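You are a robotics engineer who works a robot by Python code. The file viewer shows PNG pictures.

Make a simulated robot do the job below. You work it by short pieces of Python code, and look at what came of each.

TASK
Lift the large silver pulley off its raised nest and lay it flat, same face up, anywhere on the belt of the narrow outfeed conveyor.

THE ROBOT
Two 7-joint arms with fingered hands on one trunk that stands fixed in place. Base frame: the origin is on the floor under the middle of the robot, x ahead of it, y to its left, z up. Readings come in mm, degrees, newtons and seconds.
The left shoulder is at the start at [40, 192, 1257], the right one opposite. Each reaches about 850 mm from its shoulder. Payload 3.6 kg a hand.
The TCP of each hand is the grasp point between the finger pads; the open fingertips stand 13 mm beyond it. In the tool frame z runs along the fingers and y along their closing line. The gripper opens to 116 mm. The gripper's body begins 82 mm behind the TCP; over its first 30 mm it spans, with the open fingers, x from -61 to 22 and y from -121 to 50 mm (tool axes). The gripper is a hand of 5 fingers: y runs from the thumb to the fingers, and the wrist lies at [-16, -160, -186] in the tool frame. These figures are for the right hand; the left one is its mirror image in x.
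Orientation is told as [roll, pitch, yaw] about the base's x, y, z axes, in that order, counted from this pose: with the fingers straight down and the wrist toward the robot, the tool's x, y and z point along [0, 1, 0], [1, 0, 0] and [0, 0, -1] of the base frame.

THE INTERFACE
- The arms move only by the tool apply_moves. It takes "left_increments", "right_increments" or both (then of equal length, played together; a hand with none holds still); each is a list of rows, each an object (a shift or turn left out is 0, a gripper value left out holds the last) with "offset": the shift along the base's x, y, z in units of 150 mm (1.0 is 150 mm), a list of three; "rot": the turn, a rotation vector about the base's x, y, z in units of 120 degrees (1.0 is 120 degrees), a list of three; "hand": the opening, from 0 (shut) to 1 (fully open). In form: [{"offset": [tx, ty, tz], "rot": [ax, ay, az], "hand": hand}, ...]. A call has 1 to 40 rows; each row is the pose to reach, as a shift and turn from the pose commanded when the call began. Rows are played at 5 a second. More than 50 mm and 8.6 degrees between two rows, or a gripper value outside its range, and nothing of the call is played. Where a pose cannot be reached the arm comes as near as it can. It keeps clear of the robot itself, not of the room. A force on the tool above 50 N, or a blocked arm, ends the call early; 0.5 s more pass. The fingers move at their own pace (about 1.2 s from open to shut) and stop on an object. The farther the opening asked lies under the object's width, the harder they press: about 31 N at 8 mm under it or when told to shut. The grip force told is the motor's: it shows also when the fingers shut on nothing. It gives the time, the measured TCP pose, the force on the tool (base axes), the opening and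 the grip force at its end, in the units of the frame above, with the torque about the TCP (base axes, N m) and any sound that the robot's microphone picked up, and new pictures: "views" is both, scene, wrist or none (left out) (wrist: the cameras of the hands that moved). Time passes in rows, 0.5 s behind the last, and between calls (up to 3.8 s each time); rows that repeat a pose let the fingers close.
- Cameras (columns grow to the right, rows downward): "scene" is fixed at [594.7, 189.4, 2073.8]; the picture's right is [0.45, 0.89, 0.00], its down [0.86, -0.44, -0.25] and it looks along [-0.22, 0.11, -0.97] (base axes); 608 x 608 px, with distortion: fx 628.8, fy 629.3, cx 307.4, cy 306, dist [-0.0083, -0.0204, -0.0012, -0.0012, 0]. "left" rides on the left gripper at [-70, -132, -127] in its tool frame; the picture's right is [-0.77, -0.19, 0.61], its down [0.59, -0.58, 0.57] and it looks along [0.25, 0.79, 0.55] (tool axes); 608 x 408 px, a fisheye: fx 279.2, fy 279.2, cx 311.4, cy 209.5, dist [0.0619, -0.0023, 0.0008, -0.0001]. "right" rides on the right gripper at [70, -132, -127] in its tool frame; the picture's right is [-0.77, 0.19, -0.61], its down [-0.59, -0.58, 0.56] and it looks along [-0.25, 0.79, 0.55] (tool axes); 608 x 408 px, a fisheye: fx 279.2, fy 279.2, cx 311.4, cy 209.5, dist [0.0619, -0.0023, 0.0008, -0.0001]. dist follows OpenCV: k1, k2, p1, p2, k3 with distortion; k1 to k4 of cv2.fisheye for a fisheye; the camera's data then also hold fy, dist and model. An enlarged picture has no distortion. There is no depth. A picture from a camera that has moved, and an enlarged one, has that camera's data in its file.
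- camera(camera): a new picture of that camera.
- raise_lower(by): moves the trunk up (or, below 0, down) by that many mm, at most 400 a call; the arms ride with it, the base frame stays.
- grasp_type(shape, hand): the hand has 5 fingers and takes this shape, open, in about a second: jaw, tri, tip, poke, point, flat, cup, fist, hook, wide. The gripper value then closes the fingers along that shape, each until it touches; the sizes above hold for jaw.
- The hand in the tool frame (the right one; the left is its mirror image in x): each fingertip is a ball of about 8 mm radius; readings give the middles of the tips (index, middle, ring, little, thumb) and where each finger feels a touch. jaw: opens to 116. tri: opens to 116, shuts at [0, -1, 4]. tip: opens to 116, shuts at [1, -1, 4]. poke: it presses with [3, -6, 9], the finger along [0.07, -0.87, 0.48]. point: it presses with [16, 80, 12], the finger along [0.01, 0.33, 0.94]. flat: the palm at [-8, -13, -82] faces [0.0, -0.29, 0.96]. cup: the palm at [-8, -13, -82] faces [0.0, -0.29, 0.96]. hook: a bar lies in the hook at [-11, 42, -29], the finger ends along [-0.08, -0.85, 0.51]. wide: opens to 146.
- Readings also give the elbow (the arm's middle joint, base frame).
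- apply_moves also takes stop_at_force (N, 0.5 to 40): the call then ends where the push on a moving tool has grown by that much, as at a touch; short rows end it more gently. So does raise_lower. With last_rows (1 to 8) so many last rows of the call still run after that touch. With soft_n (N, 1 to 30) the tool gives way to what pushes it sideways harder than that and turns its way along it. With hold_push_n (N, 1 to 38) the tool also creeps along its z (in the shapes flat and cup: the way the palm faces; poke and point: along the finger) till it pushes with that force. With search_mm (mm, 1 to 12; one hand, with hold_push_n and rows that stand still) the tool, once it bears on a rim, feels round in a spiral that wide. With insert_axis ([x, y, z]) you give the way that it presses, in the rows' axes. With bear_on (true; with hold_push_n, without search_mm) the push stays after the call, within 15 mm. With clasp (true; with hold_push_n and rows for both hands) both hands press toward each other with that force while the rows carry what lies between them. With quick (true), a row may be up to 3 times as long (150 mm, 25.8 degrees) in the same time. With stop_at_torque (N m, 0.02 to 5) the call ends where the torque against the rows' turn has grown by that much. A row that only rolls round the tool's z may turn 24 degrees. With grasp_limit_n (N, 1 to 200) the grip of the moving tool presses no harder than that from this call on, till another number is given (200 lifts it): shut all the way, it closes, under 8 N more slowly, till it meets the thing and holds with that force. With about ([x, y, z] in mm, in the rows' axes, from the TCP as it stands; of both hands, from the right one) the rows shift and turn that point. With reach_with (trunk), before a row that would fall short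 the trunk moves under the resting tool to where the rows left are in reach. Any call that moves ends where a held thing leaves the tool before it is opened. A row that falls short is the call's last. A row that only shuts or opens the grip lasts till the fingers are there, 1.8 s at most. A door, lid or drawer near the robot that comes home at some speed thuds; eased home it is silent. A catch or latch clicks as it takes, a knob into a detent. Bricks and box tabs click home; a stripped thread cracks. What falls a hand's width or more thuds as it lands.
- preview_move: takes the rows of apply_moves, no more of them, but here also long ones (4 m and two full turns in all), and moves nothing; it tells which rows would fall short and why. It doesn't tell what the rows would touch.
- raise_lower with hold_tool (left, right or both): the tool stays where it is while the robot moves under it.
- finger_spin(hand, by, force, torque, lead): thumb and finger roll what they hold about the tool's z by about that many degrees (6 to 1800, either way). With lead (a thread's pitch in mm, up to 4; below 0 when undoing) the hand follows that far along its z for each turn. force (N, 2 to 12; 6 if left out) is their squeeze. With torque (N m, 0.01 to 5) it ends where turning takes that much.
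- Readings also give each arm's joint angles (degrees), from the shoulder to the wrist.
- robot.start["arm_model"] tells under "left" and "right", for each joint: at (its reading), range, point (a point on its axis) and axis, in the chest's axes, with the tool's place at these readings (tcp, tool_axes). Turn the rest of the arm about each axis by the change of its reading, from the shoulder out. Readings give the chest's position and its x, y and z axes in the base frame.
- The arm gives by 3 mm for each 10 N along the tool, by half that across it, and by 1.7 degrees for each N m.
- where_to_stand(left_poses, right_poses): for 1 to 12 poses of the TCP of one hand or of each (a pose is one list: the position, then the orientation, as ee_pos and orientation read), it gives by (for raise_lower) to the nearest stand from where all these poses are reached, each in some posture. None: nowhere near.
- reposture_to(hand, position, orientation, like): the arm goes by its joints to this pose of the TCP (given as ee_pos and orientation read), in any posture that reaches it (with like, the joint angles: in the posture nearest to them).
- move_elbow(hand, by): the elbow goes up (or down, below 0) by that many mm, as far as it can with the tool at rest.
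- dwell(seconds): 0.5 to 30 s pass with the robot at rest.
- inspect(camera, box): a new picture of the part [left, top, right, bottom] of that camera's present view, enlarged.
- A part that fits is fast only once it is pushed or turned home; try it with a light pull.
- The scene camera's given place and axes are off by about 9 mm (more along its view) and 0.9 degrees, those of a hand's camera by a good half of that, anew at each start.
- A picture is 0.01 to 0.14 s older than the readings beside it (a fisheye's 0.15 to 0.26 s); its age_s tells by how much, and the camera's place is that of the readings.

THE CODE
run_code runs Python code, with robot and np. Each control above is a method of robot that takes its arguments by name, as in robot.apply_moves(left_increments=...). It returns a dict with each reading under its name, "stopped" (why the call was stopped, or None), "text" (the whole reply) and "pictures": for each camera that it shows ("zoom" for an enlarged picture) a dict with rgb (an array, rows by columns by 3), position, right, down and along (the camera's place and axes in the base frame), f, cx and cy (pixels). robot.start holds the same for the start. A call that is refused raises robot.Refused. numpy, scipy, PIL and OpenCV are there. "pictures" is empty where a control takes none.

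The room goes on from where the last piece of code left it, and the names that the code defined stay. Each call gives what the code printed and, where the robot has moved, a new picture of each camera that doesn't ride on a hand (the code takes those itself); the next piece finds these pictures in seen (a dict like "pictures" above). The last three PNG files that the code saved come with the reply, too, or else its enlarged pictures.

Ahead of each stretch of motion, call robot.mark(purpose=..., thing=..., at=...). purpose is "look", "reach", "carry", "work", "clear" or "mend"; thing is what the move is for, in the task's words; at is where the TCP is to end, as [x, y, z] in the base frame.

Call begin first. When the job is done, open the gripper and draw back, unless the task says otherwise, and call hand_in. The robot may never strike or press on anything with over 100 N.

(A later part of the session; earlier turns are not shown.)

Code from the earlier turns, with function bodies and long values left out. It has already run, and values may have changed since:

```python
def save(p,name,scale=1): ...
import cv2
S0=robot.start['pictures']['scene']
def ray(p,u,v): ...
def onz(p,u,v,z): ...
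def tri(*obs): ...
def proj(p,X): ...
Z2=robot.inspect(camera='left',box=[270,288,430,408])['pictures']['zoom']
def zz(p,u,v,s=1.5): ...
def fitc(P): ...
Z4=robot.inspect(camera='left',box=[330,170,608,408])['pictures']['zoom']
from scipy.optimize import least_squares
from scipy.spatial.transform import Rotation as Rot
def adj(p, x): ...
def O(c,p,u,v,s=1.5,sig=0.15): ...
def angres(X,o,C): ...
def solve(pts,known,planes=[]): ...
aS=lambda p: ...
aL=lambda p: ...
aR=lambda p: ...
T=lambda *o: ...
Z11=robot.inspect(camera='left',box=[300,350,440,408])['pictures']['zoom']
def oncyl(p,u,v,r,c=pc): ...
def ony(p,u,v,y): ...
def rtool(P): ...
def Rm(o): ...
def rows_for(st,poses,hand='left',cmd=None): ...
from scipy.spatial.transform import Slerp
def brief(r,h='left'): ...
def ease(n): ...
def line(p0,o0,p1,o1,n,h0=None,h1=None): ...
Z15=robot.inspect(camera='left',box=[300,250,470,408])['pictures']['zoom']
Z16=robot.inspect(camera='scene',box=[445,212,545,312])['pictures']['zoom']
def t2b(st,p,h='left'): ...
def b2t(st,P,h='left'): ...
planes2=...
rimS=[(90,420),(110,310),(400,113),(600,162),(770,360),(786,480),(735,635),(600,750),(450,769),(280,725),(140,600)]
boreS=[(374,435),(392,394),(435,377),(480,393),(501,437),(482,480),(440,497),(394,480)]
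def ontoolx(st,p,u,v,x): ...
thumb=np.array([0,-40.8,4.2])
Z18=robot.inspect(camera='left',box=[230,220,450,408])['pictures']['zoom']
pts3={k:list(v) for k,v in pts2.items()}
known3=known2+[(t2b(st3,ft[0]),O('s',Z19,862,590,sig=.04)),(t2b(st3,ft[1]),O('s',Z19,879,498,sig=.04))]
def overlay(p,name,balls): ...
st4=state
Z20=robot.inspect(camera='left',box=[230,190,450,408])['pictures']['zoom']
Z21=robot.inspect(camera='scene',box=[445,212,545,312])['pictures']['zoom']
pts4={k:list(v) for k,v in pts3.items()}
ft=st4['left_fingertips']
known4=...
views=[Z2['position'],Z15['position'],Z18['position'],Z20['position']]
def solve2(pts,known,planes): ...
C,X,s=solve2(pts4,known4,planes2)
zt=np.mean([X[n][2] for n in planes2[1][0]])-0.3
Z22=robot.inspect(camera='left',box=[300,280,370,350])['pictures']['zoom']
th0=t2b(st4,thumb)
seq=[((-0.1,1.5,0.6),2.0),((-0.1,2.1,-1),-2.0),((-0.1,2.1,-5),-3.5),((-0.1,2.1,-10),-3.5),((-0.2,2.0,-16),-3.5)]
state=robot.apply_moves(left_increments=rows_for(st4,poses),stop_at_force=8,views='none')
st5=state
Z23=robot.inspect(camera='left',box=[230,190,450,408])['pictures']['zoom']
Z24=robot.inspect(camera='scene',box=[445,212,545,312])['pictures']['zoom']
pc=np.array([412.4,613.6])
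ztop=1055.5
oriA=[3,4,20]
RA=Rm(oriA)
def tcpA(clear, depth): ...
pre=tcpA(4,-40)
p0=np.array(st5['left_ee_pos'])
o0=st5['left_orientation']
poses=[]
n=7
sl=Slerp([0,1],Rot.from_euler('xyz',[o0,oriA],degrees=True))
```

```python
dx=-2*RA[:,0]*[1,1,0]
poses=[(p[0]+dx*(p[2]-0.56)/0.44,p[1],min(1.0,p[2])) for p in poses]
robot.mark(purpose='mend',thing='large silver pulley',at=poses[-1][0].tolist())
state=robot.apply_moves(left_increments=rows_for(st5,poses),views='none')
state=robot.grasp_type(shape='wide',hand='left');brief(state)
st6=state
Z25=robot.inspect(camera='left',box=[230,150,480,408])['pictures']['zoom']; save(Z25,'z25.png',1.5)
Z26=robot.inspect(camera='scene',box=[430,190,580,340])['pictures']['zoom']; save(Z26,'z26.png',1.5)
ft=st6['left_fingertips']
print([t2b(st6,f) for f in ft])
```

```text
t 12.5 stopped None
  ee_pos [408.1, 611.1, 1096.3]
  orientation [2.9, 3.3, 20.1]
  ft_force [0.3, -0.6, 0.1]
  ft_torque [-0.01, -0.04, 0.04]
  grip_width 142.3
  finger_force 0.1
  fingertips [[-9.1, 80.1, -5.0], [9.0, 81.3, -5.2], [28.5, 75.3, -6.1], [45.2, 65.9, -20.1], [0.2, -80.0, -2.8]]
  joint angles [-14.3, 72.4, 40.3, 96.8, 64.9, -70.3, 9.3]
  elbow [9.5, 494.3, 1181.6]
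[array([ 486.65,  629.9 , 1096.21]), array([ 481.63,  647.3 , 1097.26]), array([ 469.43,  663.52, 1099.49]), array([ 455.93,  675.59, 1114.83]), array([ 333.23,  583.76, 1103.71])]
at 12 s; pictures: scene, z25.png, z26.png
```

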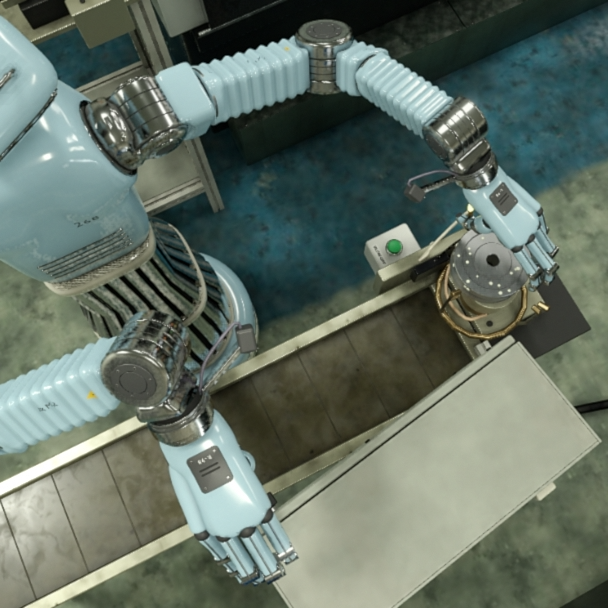

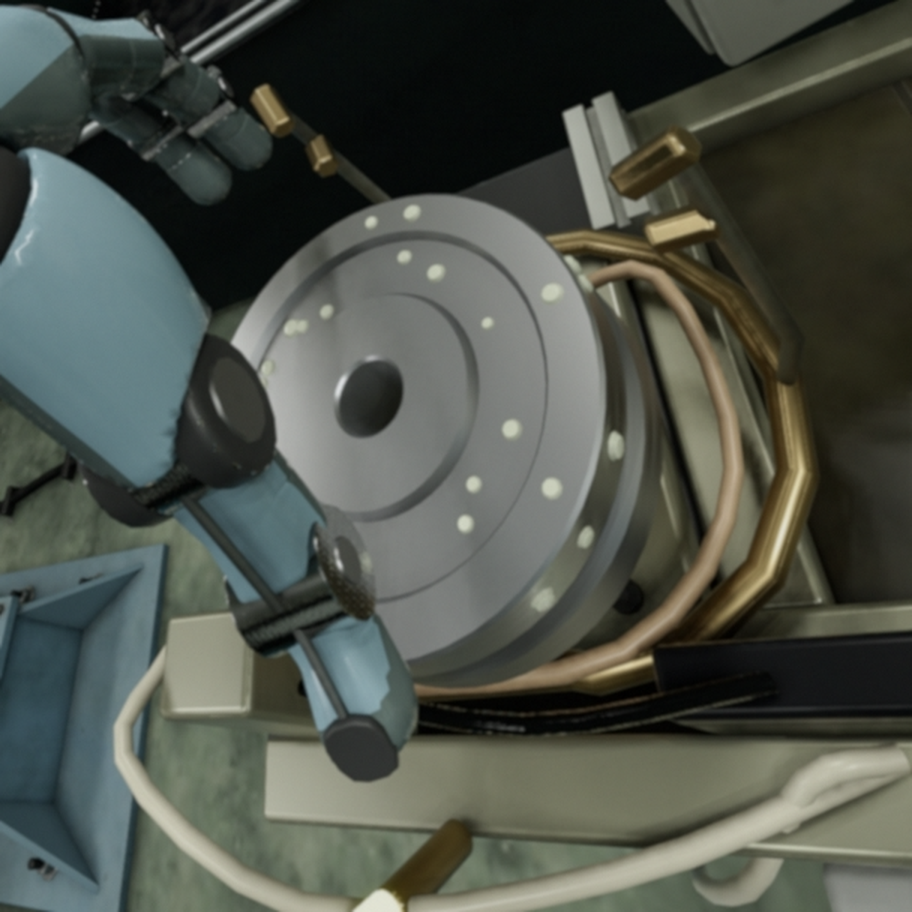

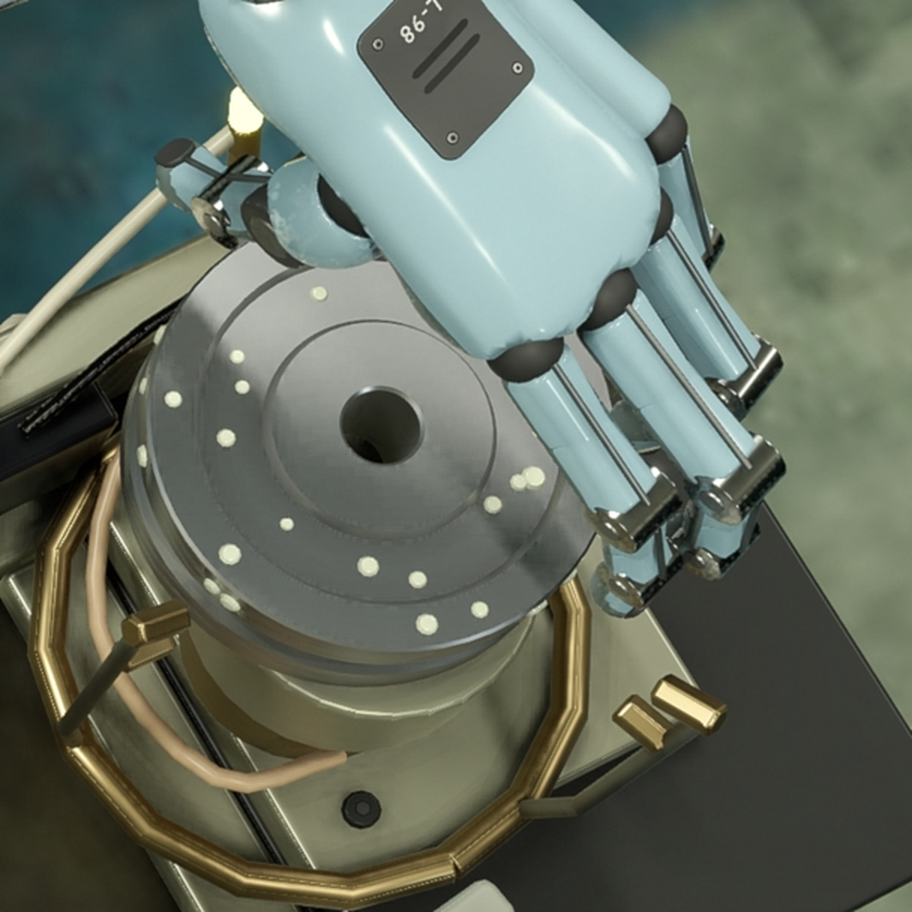

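```python
print('bore from this view',onz(*zz(aL(Z25),369,396),ztop),onz(*zz(aS(Z26),382,425),ztop))
p0=np.array(st6['left_ee_pos']);o0=st6['left_orientation'];d=np.array([np.cos(np.radians(20)),np.sin(np.radians(20)),0])
o1=[3,4,20.1]
poses=[(p0+[0,0,-10]+0.5*d,o1),(p0+[0,0,-22]+1.0*d,o1),(p0+[0,0,-34]+1.0*d,o1),(p0+[0,0,-43]+0.5*d,o1),(p0+[0,0,-50]-1.2*d,o1)]
robot.mark(purpose='reach',thing='large silver pulley',at=poses[-1][0].tolist())
state=robot.apply_moves(left_increments=rows_for(st6,poses),stop_at_force=8,views='none');brief(state)
st7=state
for f in st7['left_fingertips']:
    P=t2b(st7,f);print(P,'r',np.linalg.norm(P[:2]-pc).round(1),'depth',(ztop-P[2]).round(1))
Z27=robot.inspect(camera='left',box=[230,150,480,408])['pictures']['zoom']; save(Z27,'z27.png',1.5)
Z28=robot.inspect(camera='scene',box=[430,190,580,340])['pictures']['zoom']; save(Z28,'z28.png',1.5)
```

```text
bore from this view [ 413.62  615.09 1055.5 ] [ 412.09  614.5  1055.5 ]
t 15.0 stopped None
  ee_pos [406.8, 609.3, 1046.7]
  orientation [2.8, 4.0, 20.1]
  ft_force [-0.2, -0.8, -0.4]
  ft_torque [-0.01, -0.01, 0.02]
  grip_width 141.5
  finger_force 0.1
  fingertips [[-8.6, 80.6, -5.0], [9.0, 81.3, -5.2], [28.1, 80.3, -9.6], [44.3, 78.1, -32.2], [0.2, -80.0, -2.8]]
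  joint angles [-14.8, 68.0, 35.9, 97.0, 61.5, -66.0, 8.8]
  elbow [2.6, 487.5, 1159.4]
  > left joints allow a turn about the tool's z of: [60.0, -130.0]
[ 485.64  628.75 1045.64] r 74.8 depth 9.9
[ 480.33  645.51 1046.65] r 75.1 depth 8.9
[ 473.26  663.01 1052.03] r 78.4 depth 3.5
[ 467.55  676.97 1075.49] r 84.0 depth -20.0
[ 332.02  582.   1055.08] r 86.4 depth 0.4
at 15 s; pictures: scene, z27.png, z28.png
```

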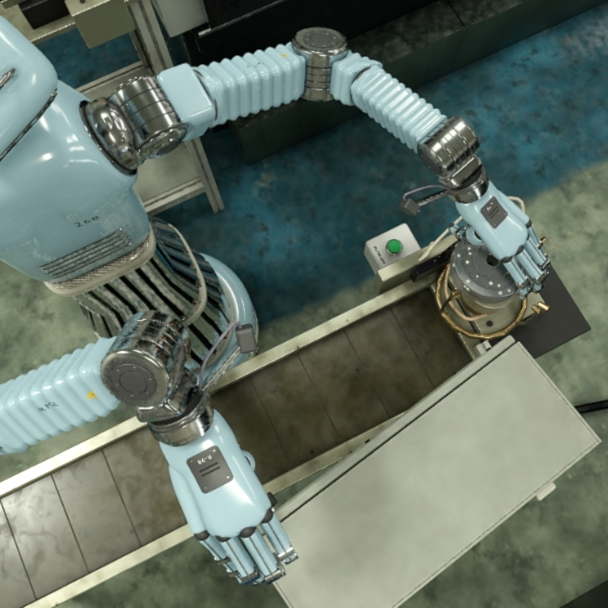

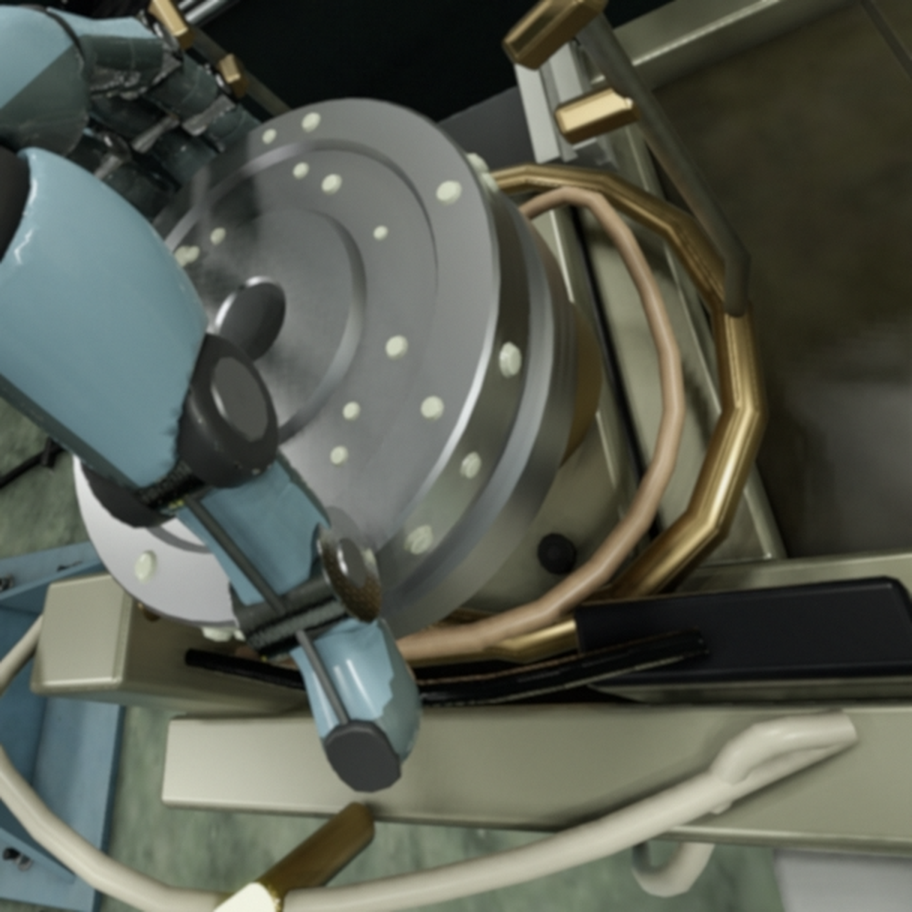

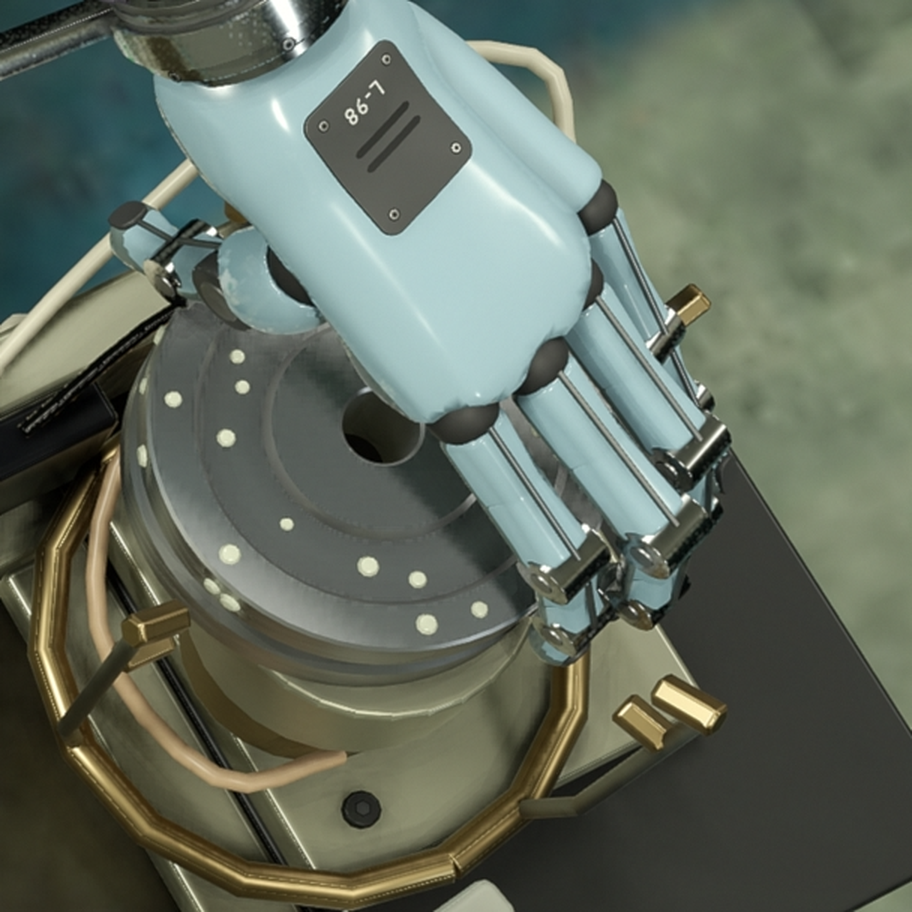

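```python
robot.mark(purpose='reach',thing='large silver pulley',at=st7['left_ee_pos'])
o=(-0.8*d/150).tolist()
state=robot.apply_moves(left_increments=[{'offset':o,'hand':0.62},{'offset':o,'hand':0.62},{'offset':o,'hand':0.62}],views='none');brief(state)
st8=state
for f in st8['left_fingertips']:
    P=t2b(st8,f);print(P,'r',np.linalg.norm(P[:2]-pc).round(1),'depth',(ztop-P[2]).round(1))
Z29=robot.inspect(camera='left',box=[230,150,480,408])['pictures']['zoom']; save(Z29,'z29.png',1.5)
Z30=robot.inspect(camera='scene',box=[430,190,580,340])['pictures']['zoom']; save(Z30,'z30.png',1.5)
```

```text
t 16.4 stopped None
  ee_pos [407.4, 610.9, 1049.7]
  orientation [3.2, 4.2, 19.9]
  ft_force [4.1, 1.1, 5.2]
  ft_torque [-0.13, 0.25, -0.02]
  grip_width 130.9
  finger_force 31.1
  fingertips [[-8.5, 74.1, -1.5], [9.2, 74.8, -1.1], [27.7, 71.2, -2.7], [44.1, 68.8, -24.0], [0.5, -69.9, 1.7]]
  joint angles [-14.5, 68.7, 35.8, 96.8, 61.7, -66.4, 8.9]
  elbow [3.1, 489.7, 1162.6]
  > left_touch: [[-8.1, 68.7, -2.4], [9.3, 70.2, -1.6], [26.1, 65.9, -2.1], -, [-0.2, -61.9, 0.3]]
  > left joints allow a turn about the tool's z of: [60.0, -130.0]
[ 479.88  628.02 1045.29] r 69.0 depth 10.2
[ 474.55  644.91 1045.83] r 69.6 depth 9.7
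[ 465.1   661.04 1048.72] r 70.9 depth 6.8
[ 459.21  675.06 1071.01] r 77.3 depth -15.5
[ 341.53  587.69 1053.15] r 75.5 depth 2.3
at 16 s; pictures: scene, z29.png, z30.png
```

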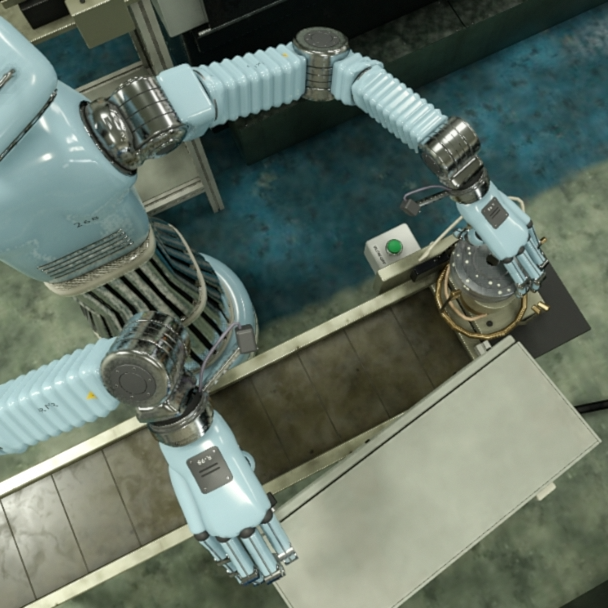

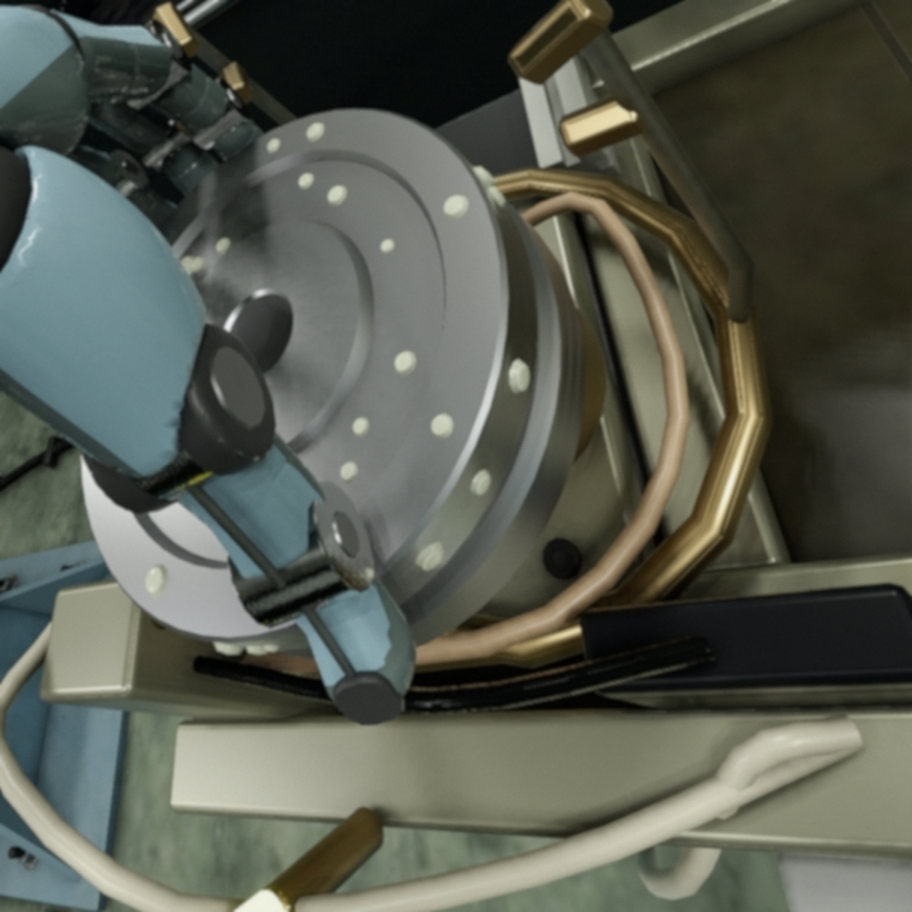

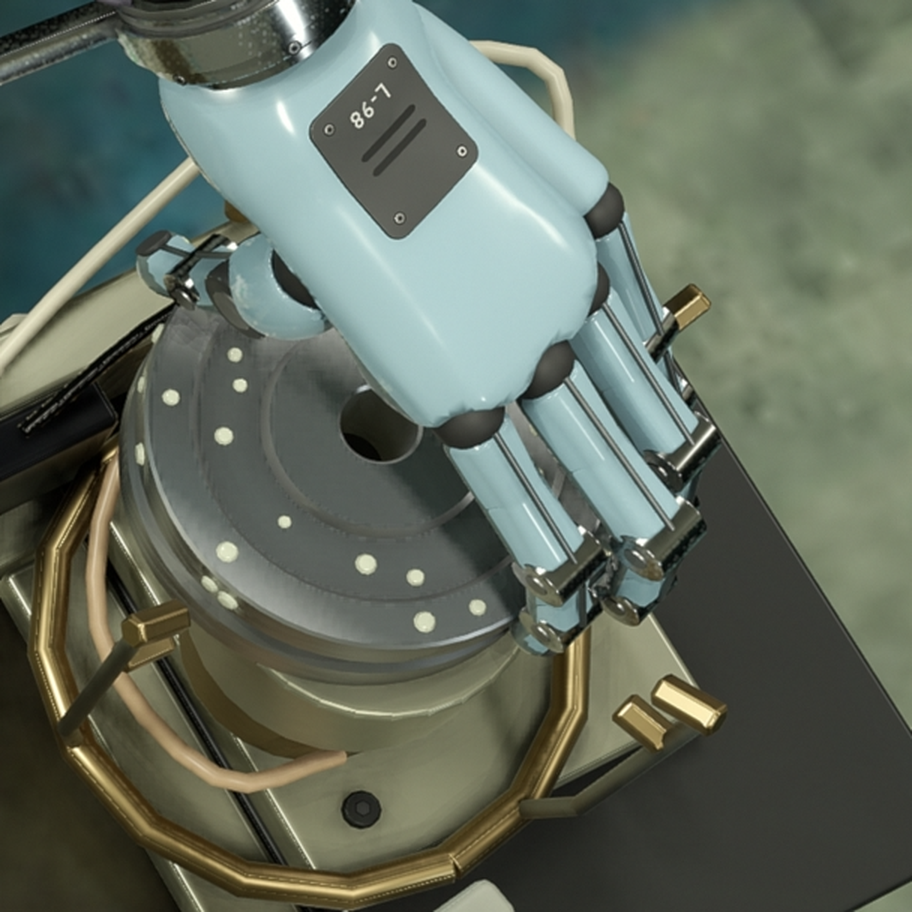

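```python
robot.mark(purpose='carry',thing='large silver pulley',at=[407,610,1060])
state=robot.apply_moves(left_increments=[{'offset':[0,0,z/150]} for z in (3,7,11,15)],views='none');brief(state)
st9=state
Z31=robot.inspect(camera='left',box=[230,150,480,408])['pictures']['zoom']; save(Z31,'z31.png',1.5)
Z32=robot.inspect(camera='scene',box=[430,190,580,340])['pictures']['zoom']; save(Z32,'z32.png',1.5)
```

```text
t 18.2 stopped stopped in row 4 (left hand): the held thing left the tool; the commanded pose is now the measured one
  ee_pos [403.1, 608.1, 1063.7]
  orientation [3.3, 4.3, 20.1]
  ft_force [-6.0, -2.9, 5.0]
  ft_torque [-0.09, 0.2, 0.02]
  grip_width 33.6
  finger_force 5.4
  fingertips [[-7.8, 27.4, 4.8], [9.5, 31.7, 4.4], [27.9, 60.2, -1.1], [44.0, 37.5, -16.3], [0.2, -28.5, 4.7]]
  joint angles [-14.8, 69.8, 37.3, 97.2, 62.7, -68.1, 8.9]
  elbow [2.4, 491.5, 1167.1]
  > left_touch: [-, -, -, -, [-0.3, -25.0, 11.3]]
  > left joints allow a turn about the tool's z of: [60.0, -130.0]
  > stopped in row 4 (left hand): the held thing left the tool; the commanded pose is now the measured one
at 19 s; pictures: scene, z31.png, z32.png
```

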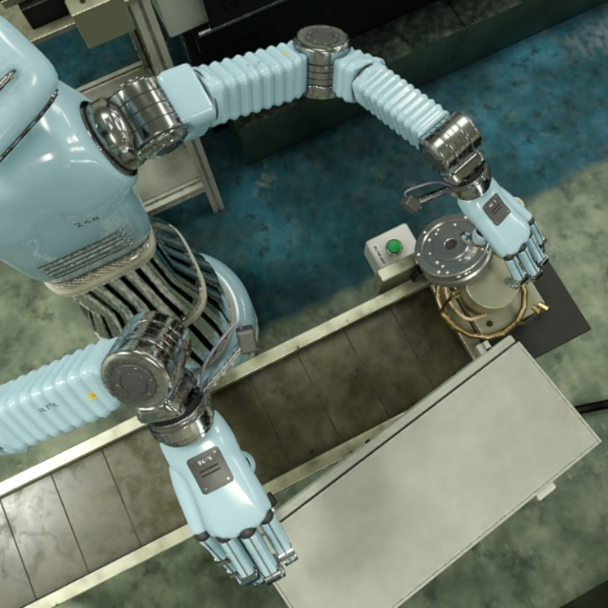

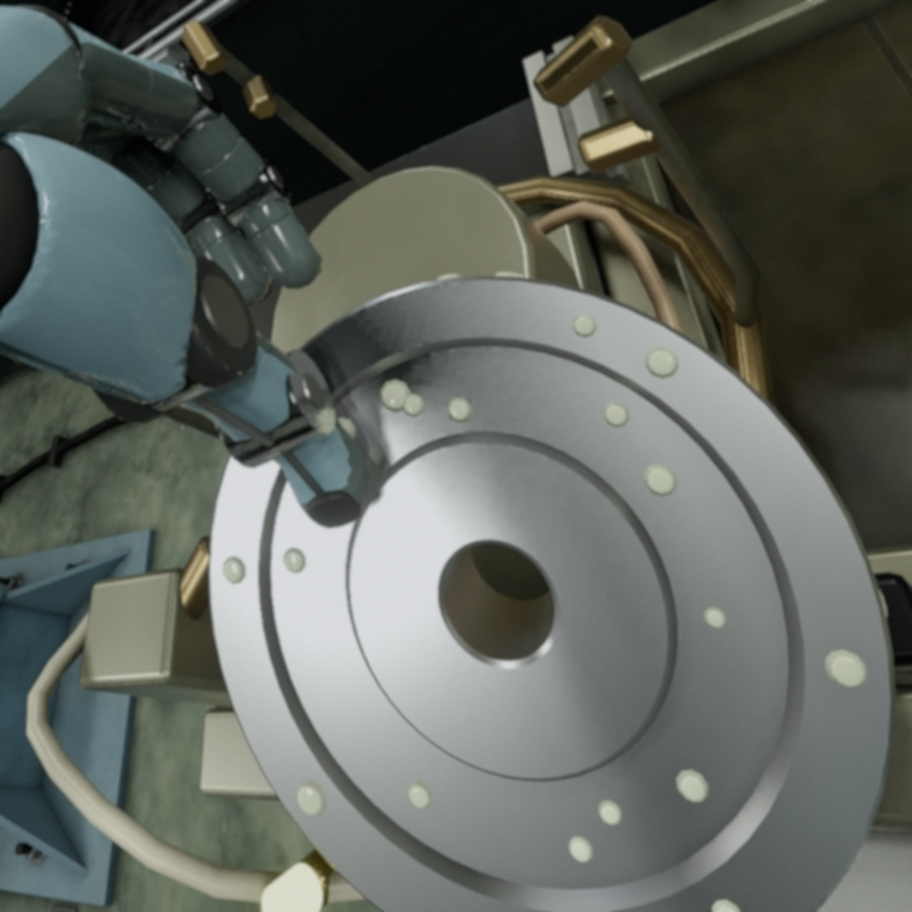

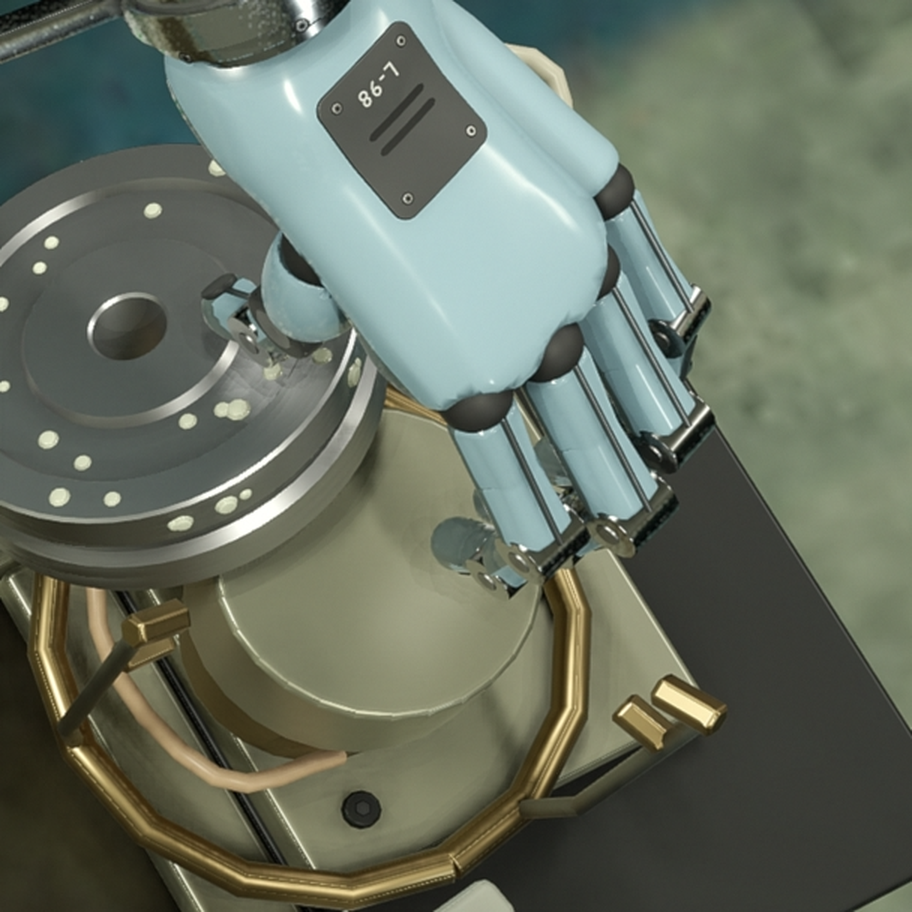

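```python
a=robot.camera(camera='left');L4=a['pictures']['left'];save(L4,'l4.png',2);print(a['text'],a.keys())
Z33=robot.inspect(camera='scene',box=[370,170,550,350])['pictures']['zoom']; save(Z33,'z33.png',1.5)
Z34=robot.inspect(camera='left',box=[230,150,480,408])['pictures']['zoom']; save(Z34,'z34.png',1.5)
print(st9['text'])
```

```text
taken dict_keys(['stopped', 'text', 'taken', 'pictures'])
clock: 18.2
left_ee_pos: [403.1, 608.1, 1063.7]
left_orientation: [3.3, 4.3, 20.1]
left_ft_force: [-6.0, -2.9, 5.0]
left_ft_torque: [-0.09, 0.2, 0.02]
left_grip_width: 33.6
left_finger_force: 5.4
left_shape: wide
left_fingertips: [[-7.8, 27.4, 4.8], [9.5, 31.7, 4.4], [27.9, 60.2, -1.1], [44.0, 37.5, -16.3], [0.2, -28.5, 4.7]]
left_touch: [-, -, -, -, [-0.3, -25.0, 11.3]]
left_joint angles: [-14.8, 69.8, 37.3, 97.2, 62.7, -68.1, 8.9]
left_elbow: [2.4, 491.5, 1167.1]
right_ee_pos: [584.7, 111.0, 1319.9]
right_orientation: [0.0, 0.0, 0.0]
right_ft_force: [-0.8, 0.4, 0.2]
right_ft_torque: [-0.02, -0.03, 0.0]
right_grip_width: 116.0
right_finger_force: 0.1
right_shape: jaw
right_fingertips: [[8.7, 66.1, 4.4], [-10.5, 65.9, 5.3], [-28.4, 66.5, -0.1], [-42.9, 65.8, -19.8], [0.0, -67.1, 3.7]]
right_joint angles: [107.6, 21.7, -50.5, 73.7, 51.5, -100.0, 64.2]
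right_elbow: [351.8, -152.5, 1374.2]
left joints allow a turn about the tool's z of: [60.0, -130.0]
trunk travel left (down, up): [-452.0, 311.0]
chest position: [12.6, -0.3, 1258.6]
chest axes: [[0.9988, 0.0022, -0.0488], [-0.0021, 1.0, 0.0004], [0.0488, -0.0003, 0.9988]]
stopped in row 4 (left hand): the held thing left the tool; the commanded pose is now the measured one
at 19 s; pictures: l4.png, z33.png, z34.png
```

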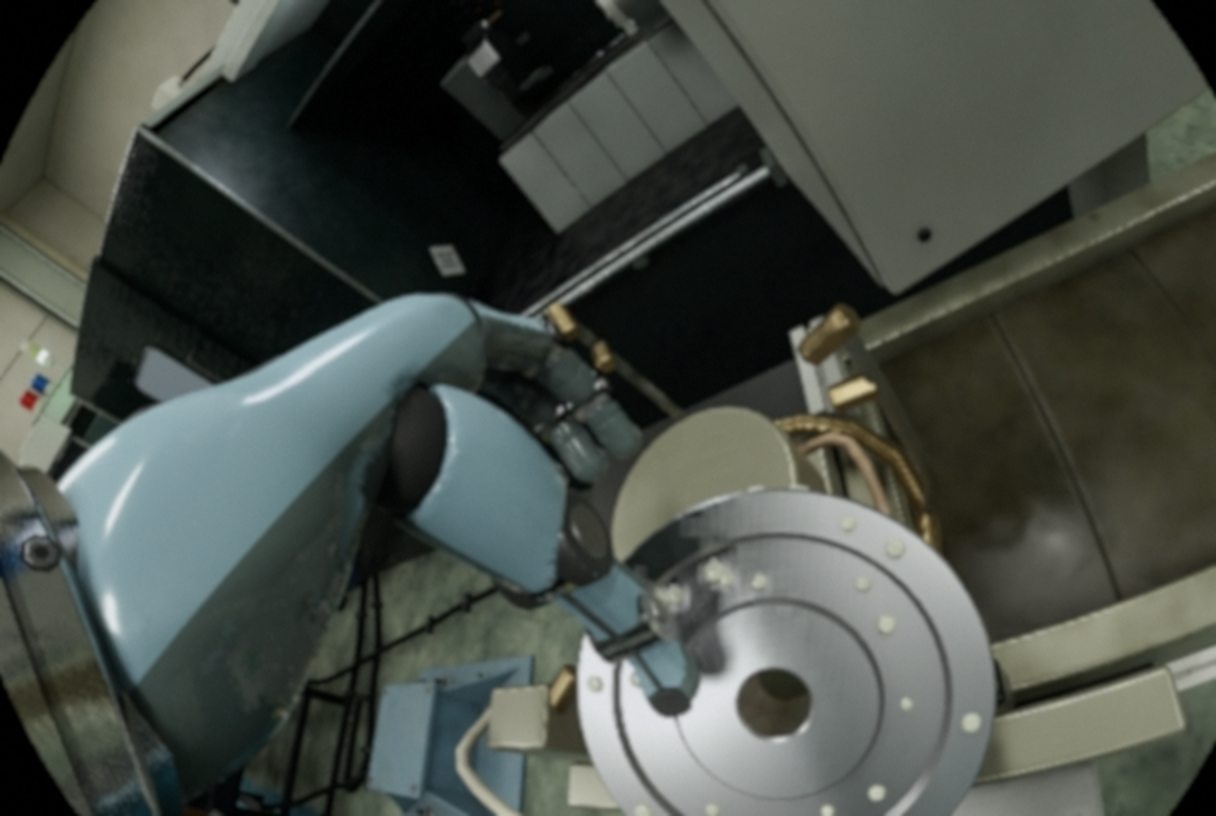

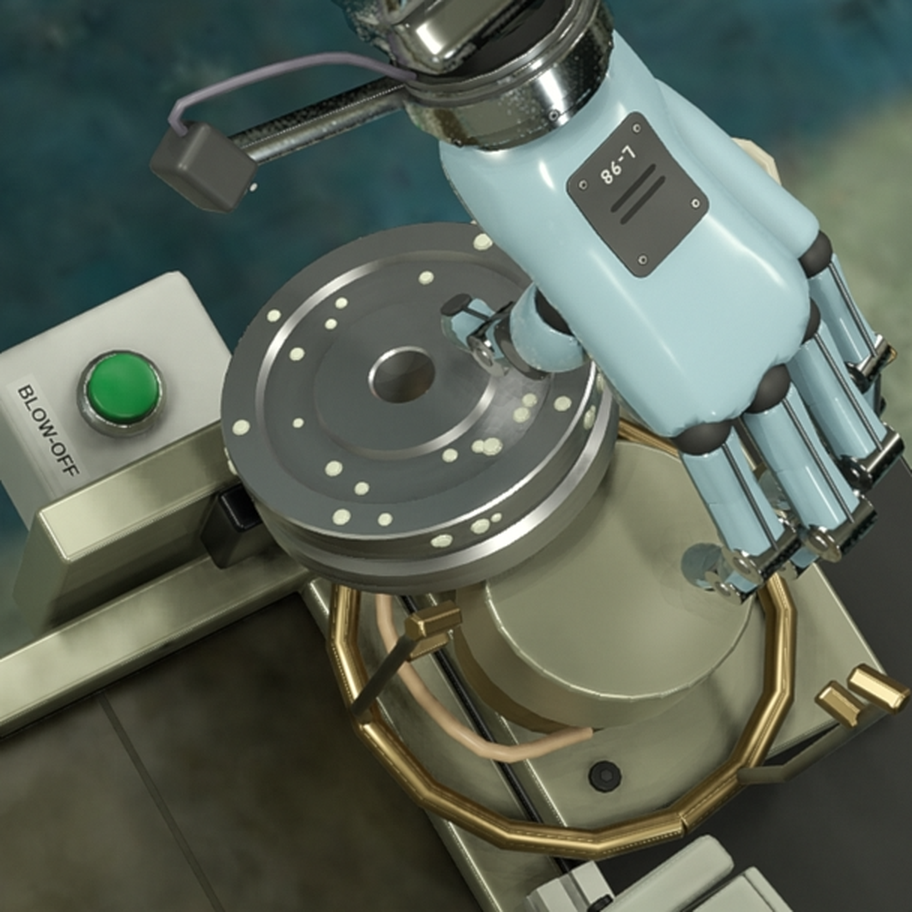

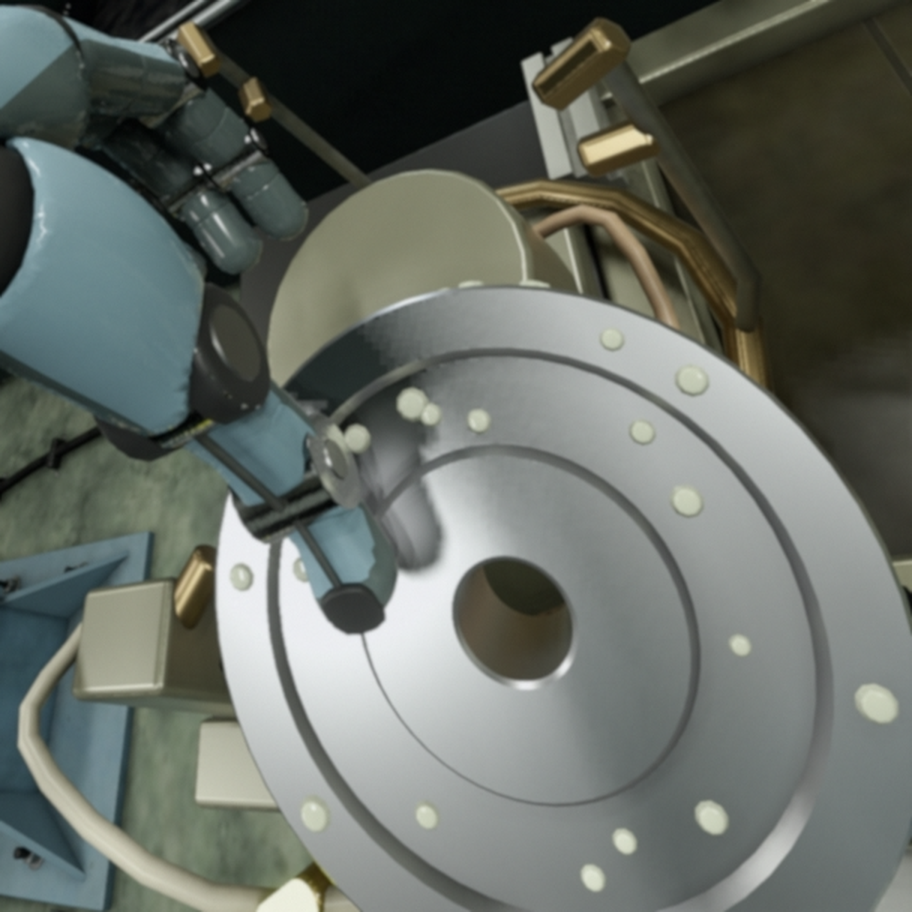

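```python
Z35=robot.inspect(camera='scene',box=[400,200,510,310])['pictures']['zoom']; save(Z35,'z35.png',1.5)
Z36=robot.inspect(camera='left',box=[230,150,480,408])['pictures']['zoom']
print('diff',np.abs(cv2.GaussianBlur(Z36['rgb'].astype(float),(7,7),2)-cv2.GaussianBlur(Z34['rgb'].astype(float),(7,7),2)).max(),Z34['position'],Z36['position'],Z31['position'])
obs={'d5':((492,446),(412,403)),'d6':((477,448),(430,414)),'d7':((450,456),(478,420)),'d4':((522,414),(357,438)),'e1':((385,520),(612,339)),'e2':((341,517),(692,380)),'e3':((361,488),(642,431)),'e4':((333,468),(686,501)),'e5':((298,423),(740,645)),'e6':((241,428),(876,703)),'e7':((297,354),(711,817)),'e8':((331,324),(625,840)),'e9':((342,303),(593,877)),'e11':((426,278),(427,815)),'d8':((483,242),(314,815))}
A_=[];B_=[]
for n,(a,b) in obs.items():
    P,e=tri(zz(aS(Z33),*a),zz(aL(Z34),*b));print(n,P,e);A_.append(X[n]-np.r_[412.4,614.1,zt]);B_.append(P)
A_=np.array(A_);B_=np.array(B_)
Rp,rm=Rot.align_vectors(B_-B_.mean(0),A_-A_.mean(0));cp=B_.mean(0)-Rp.apply(A_.mean(0));nrm=Rp.apply([0,0,1])
print('top centre',cp,'normal',nrm,'tilt',np.degrees(np.arccos(nrm[2])),'az',np.degrees(np.arctan2(nrm[1],nrm[0])),rm)
nestS=[(487,590),(500,630),(540,672),(600,695),(670,690),(730,650),(752,610),(660,448)]
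for z in (1010,1015):
  print('nest',z,fitc([onz(*zz(aS(Z33),*q),z) for q in nestS])[:2],fitc([onz(*zz(aL(Z34),*q),z) for q in [(268,340),(290,260),(350,195),(430,170),(490,195),(522,260)]])[:2])
Z37=robot.inspect(camera='left',box=[420,230,608,408])['pictures']['zoom']; save(Z37,'z37.png',1.5)
Z38=robot.inspect(camera='left',box=[200,300,360,408])['pictures']['zoom']; save(Z38,'z38.png',1.5)
```

```text
diff 26.234345511297903 [ 315.8  496.8 1193.3] [ 315.8  496.8 1193.3] [ 313.8  494.2 1196. ]
d5 [ 388.24  580.11 1052.26] [1.7, 1.7]
d6 [ 385.93  576.73 1049.71] [2.3, 2.3]
d7 [ 383.75  568.2  1045.41] [1.8, 1.8]
d4 [ 383.01  594.2  1053.8 ] [1.6, 1.6]
e1 [ 393.93  537.46 1043.83] [1.6, 1.6]
e2 [ 384.93  526.92 1036.23] [1.4, 1.4]
e3 [ 378.25  539.1  1033.76] [1.5, 1.5]
e4 [ 366.06  536.48 1026.26] [1.4, 1.4]
e5 [ 343.24  537.48 1013.7 ] [1.1, 1.1]
e6 [ 334.26  520.53 1006.51] [0.8, 0.8]
e7 [ 317.84  553.01 1004.09] [0.9, 0.9]
e8 [ 314.18  568.   1008.64] [1.0, 1.0]
e9 [ 308.6   575.68 1008.02] [1.1, 1.1]
e11 [ 317.33  601.09 1024.13] [1.5, 1.5]
d8 [ 316.95  621.33 1034.93] [1.7, 1.7]
top centre [ 348.13  572.76 1032.03] normal [-0.44 -0.3   0.84] tilt 32.53258595807973 az -145.74711440286956 5.316085662316773
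nest 1010 (array([438.83, 611.01]), np.float64(47.514894060990386)) (array([444.33, 615.61]), np.float64(48.06539775292737))
nest 1015 (array([439.55, 609.03]), np.float64(47.29193123361453)) (array([441.01, 612.43]), np.float64(46.77413076642515))
at 19 s; pictures: z35.png, z37.png, z38.png
```

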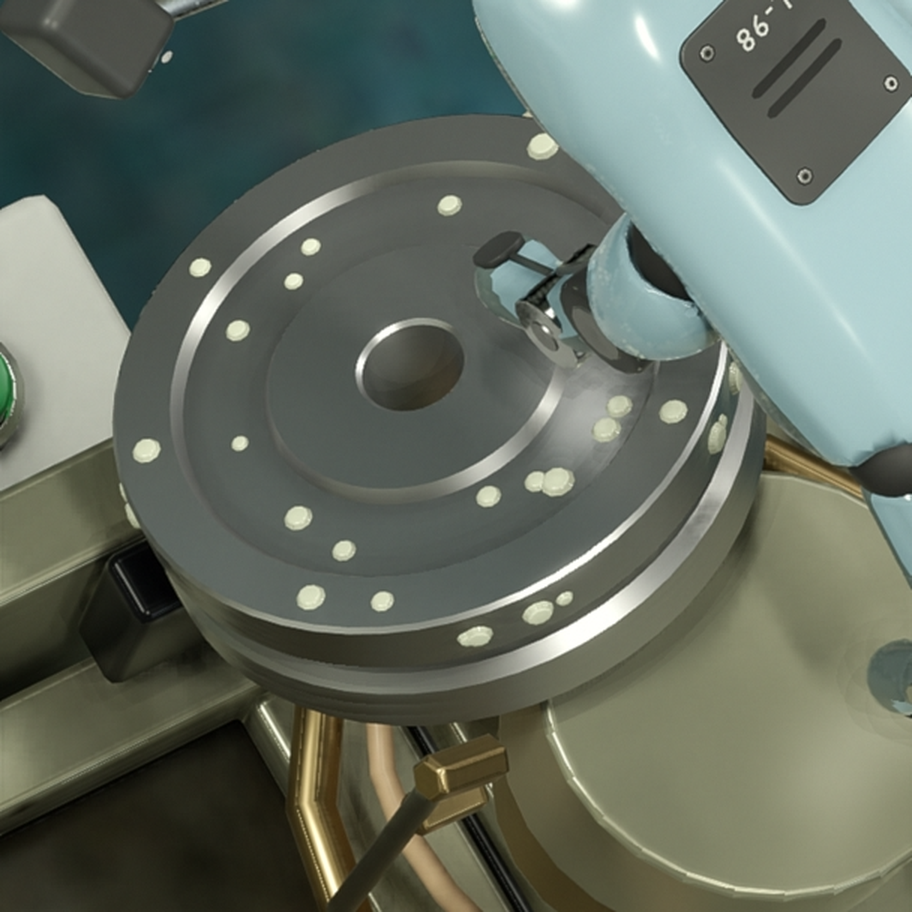

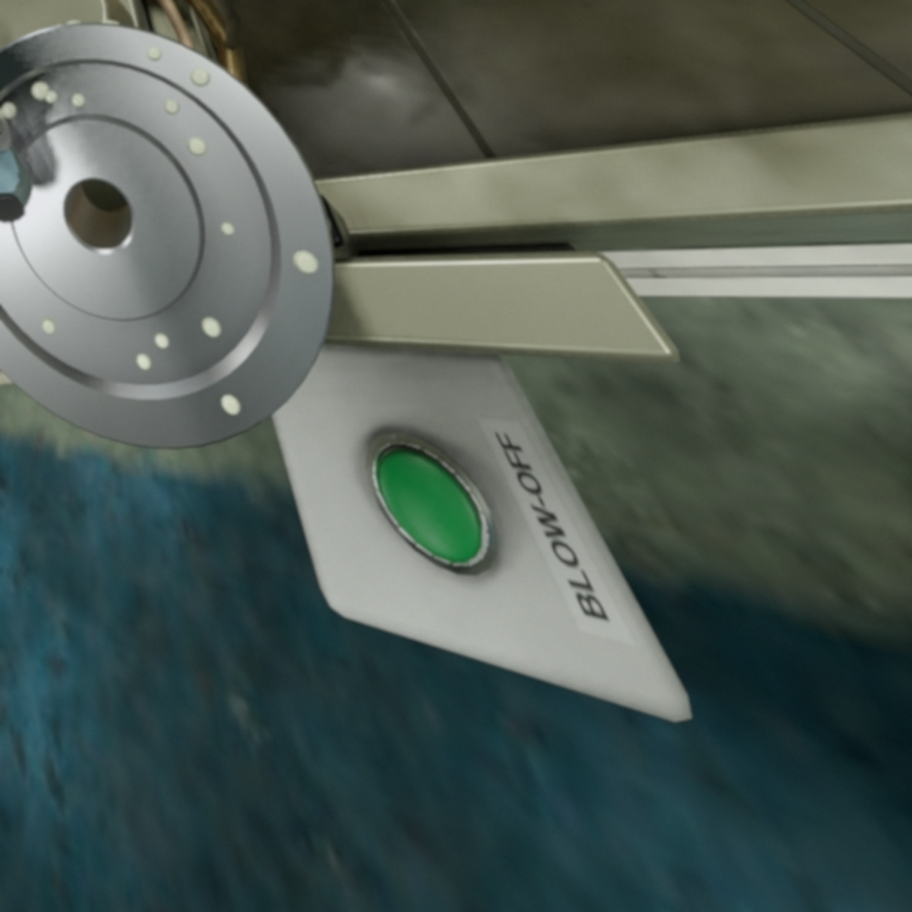

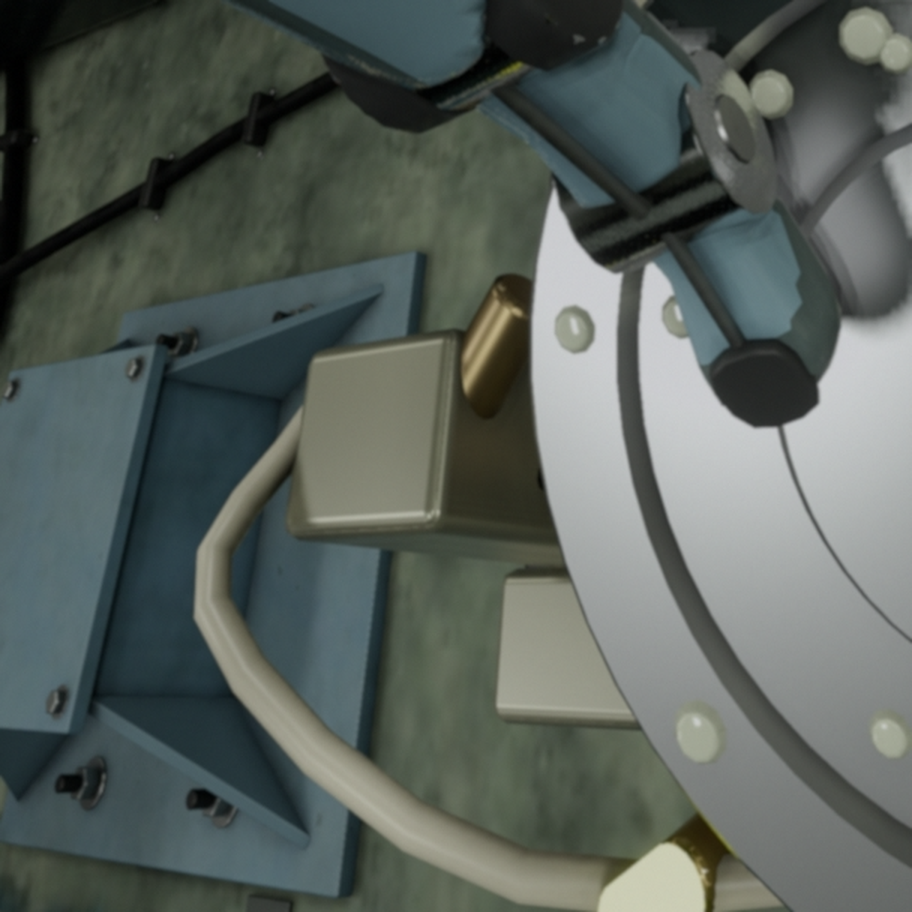

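```python
print('bar end near',tri(zz(aS(Z33),35,513),zz(aL(Z37),676,357),zz(aL(Z4),375,440)))
print('bar end far',tri(zz(aS(Z33),68,560),zz(aL(Z37),605,255),zz(aL(Z4),337,405)))
print('bar left far',tri(zz(aL(Z25),267,742),zz(aL(Z38),505,575),zz(aL(Z27),170,718)))
print('bar left near',tri(zz(aL(Z25),265,818),zz(aL(Z38),497,715),zz(aL(Z4),95,537),zz(aL(Z27),162,803)))
print('black',tri(zz(aS(Z35),150,615),zz(aL(Z11),738,620),zz(aL(Z27),890,578)))
print('fitting top',tri(zz(aS(Z26),243,110),zz(aL(Z4),139,547),zz(aL(Z31),295,890)))
print('box corner',tri(zz(aS(Z33),178,272),zz(aL(Z37),332,610)))
# pulley model points (top centre as origin)
PM={n:X[n]-np.r_[412.4,614.1,zt] for n in X if n[0] in 'de' and n[1].isdigit()}
def pnp(sets,R0_,c0):
    def f(x):
        R=Rot.from_rotvec(x[3:])*R0_;r=[]
        for p,ob,sg in sets:
            for n,q in ob.items():
                _,u,v=zz(p,*q);o,d=ray(p,u,v);w=R.apply(PM[n])+x[:3]-o;w/=np.linalg.norm(w);r.append(np.degrees(np.cross(d,w))/sg)
        return np.concatenate(r)
    s=least_squares(f,np.r_[c0,0,0,0]);R=Rot.from_rotvec(s.x[3:])*R0_
    return s.x[:3],R,np.sqrt((s.fun**2).mean())
obL={n:b for n,(a,b) in obs.items()};obS={n:a for n,(a,b) in obs.items()}
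for sets in ([(aL(Z34),obL,.1)],[(aS(Z33),obS,.03)]):
    c,R,e=pnp(sets,Rp,cp);n_=R.apply([0,0,1]);print(c,n_,np.degrees(np.arccos(n_[2])),np.degrees(np.arctan2(n_[1],n_[0])),e)
cL,RL,_=pnp([(aL(Z34),obL,.1)],Rp,cp)
a=np.radians(np.arange(0,360,15));ring=cL+RL.apply(np.c_[65*np.cos(a),65*np.sin(a),-41*np.ones_like(a)])
print(np.c_[np.degrees(a),ring])
Z39=robot.inspect(camera='left',box=[230,150,480,408])['pictures']['zoom']
g=lambda p:cv2.cvtColor(p['rgb'].astype(np.uint8),cv2.COLOR_RGB2GRAY).astype(np.float32)[300:600,300:600]
print('shift of pulley between pictures',cv2.phaseCorrelate(g(Z34),g(Z39)))
```

```text
bar end near (array([314.09, 447.8 , 942.95]), [6.5, 2.4, 8.3])
bar end far (array([338.61, 451.83, 958.02]), [1.3, 0.5, 1.7])
bar left far (array([337.88, 725.25, 966.01]), [0.7, 1.7, 1.0])
bar left near (array([316.19, 723.93, 967.04]), [0.8, 2.0, 0.8, 0.6])
black (array([359.5 , 512.58, 970.05]), [0.7, 1.2, 0.7])
fitting top (array([ 298.57,  648.17, 1009.61]), [0.3, 0.6, 0.3])
box corner (array([223.78, 577.91, 850.58]), [1.0, 1.0])
[ 347.61  573.36 1034.68] [-0.42 -0.26  0.87] 29.85348550477573 -148.10979946471514 0.24311798810513854
[ 348.18  572.32 1029.66] [-0.42 -0.26  0.87] 29.573229081871407 -148.3171802058905 0.27034396977471664
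[[   0.    417.27  548.5  1013.82]
 [  15.    422.48  563.07 1020.78]
 [  30.    423.78  579.08 1026.26]
 [  45.    421.06  595.43 1029.9 ]
 [  60.    414.52  611.01 1031.44]
 [  75.    404.61  624.76 1030.77]
 [  90.    391.98  635.75 1027.95]
 [ 105.    377.52  643.21 1023.17]
 [ 120.    362.19  646.65 1016.74]
 [ 135.    347.06  645.84 1009.12]
 [ 150.    333.14  640.81 1000.81]
 [ 165.    321.39  631.93  992.39]
 [ 180.    312.6   619.79  984.43]
 [ 195.    307.38  605.22  977.47]
 [ 210.    306.09  589.22  971.98]
 [ 225.    308.8   572.86  968.35]
 [ 240.    315.34  557.28  966.81]
 [ 255.    325.26  543.53  967.48]
 [ 270.    337.89  532.55  970.3 ]
 [ 285.    352.35  525.08  975.08]
 [ 300.    367.68  521.64  981.51]
 [ 315.    382.81  522.46  989.13]
 [ 330.    396.73  527.48  997.44]
 [ 345.    408.48  536.36 1005.86]]
shift of pulley between pictures ((-0.008668663889807249, 0.008831496166578745), 1.0141772321912979)
at 19 s; pictures: 081_zoom.png
```

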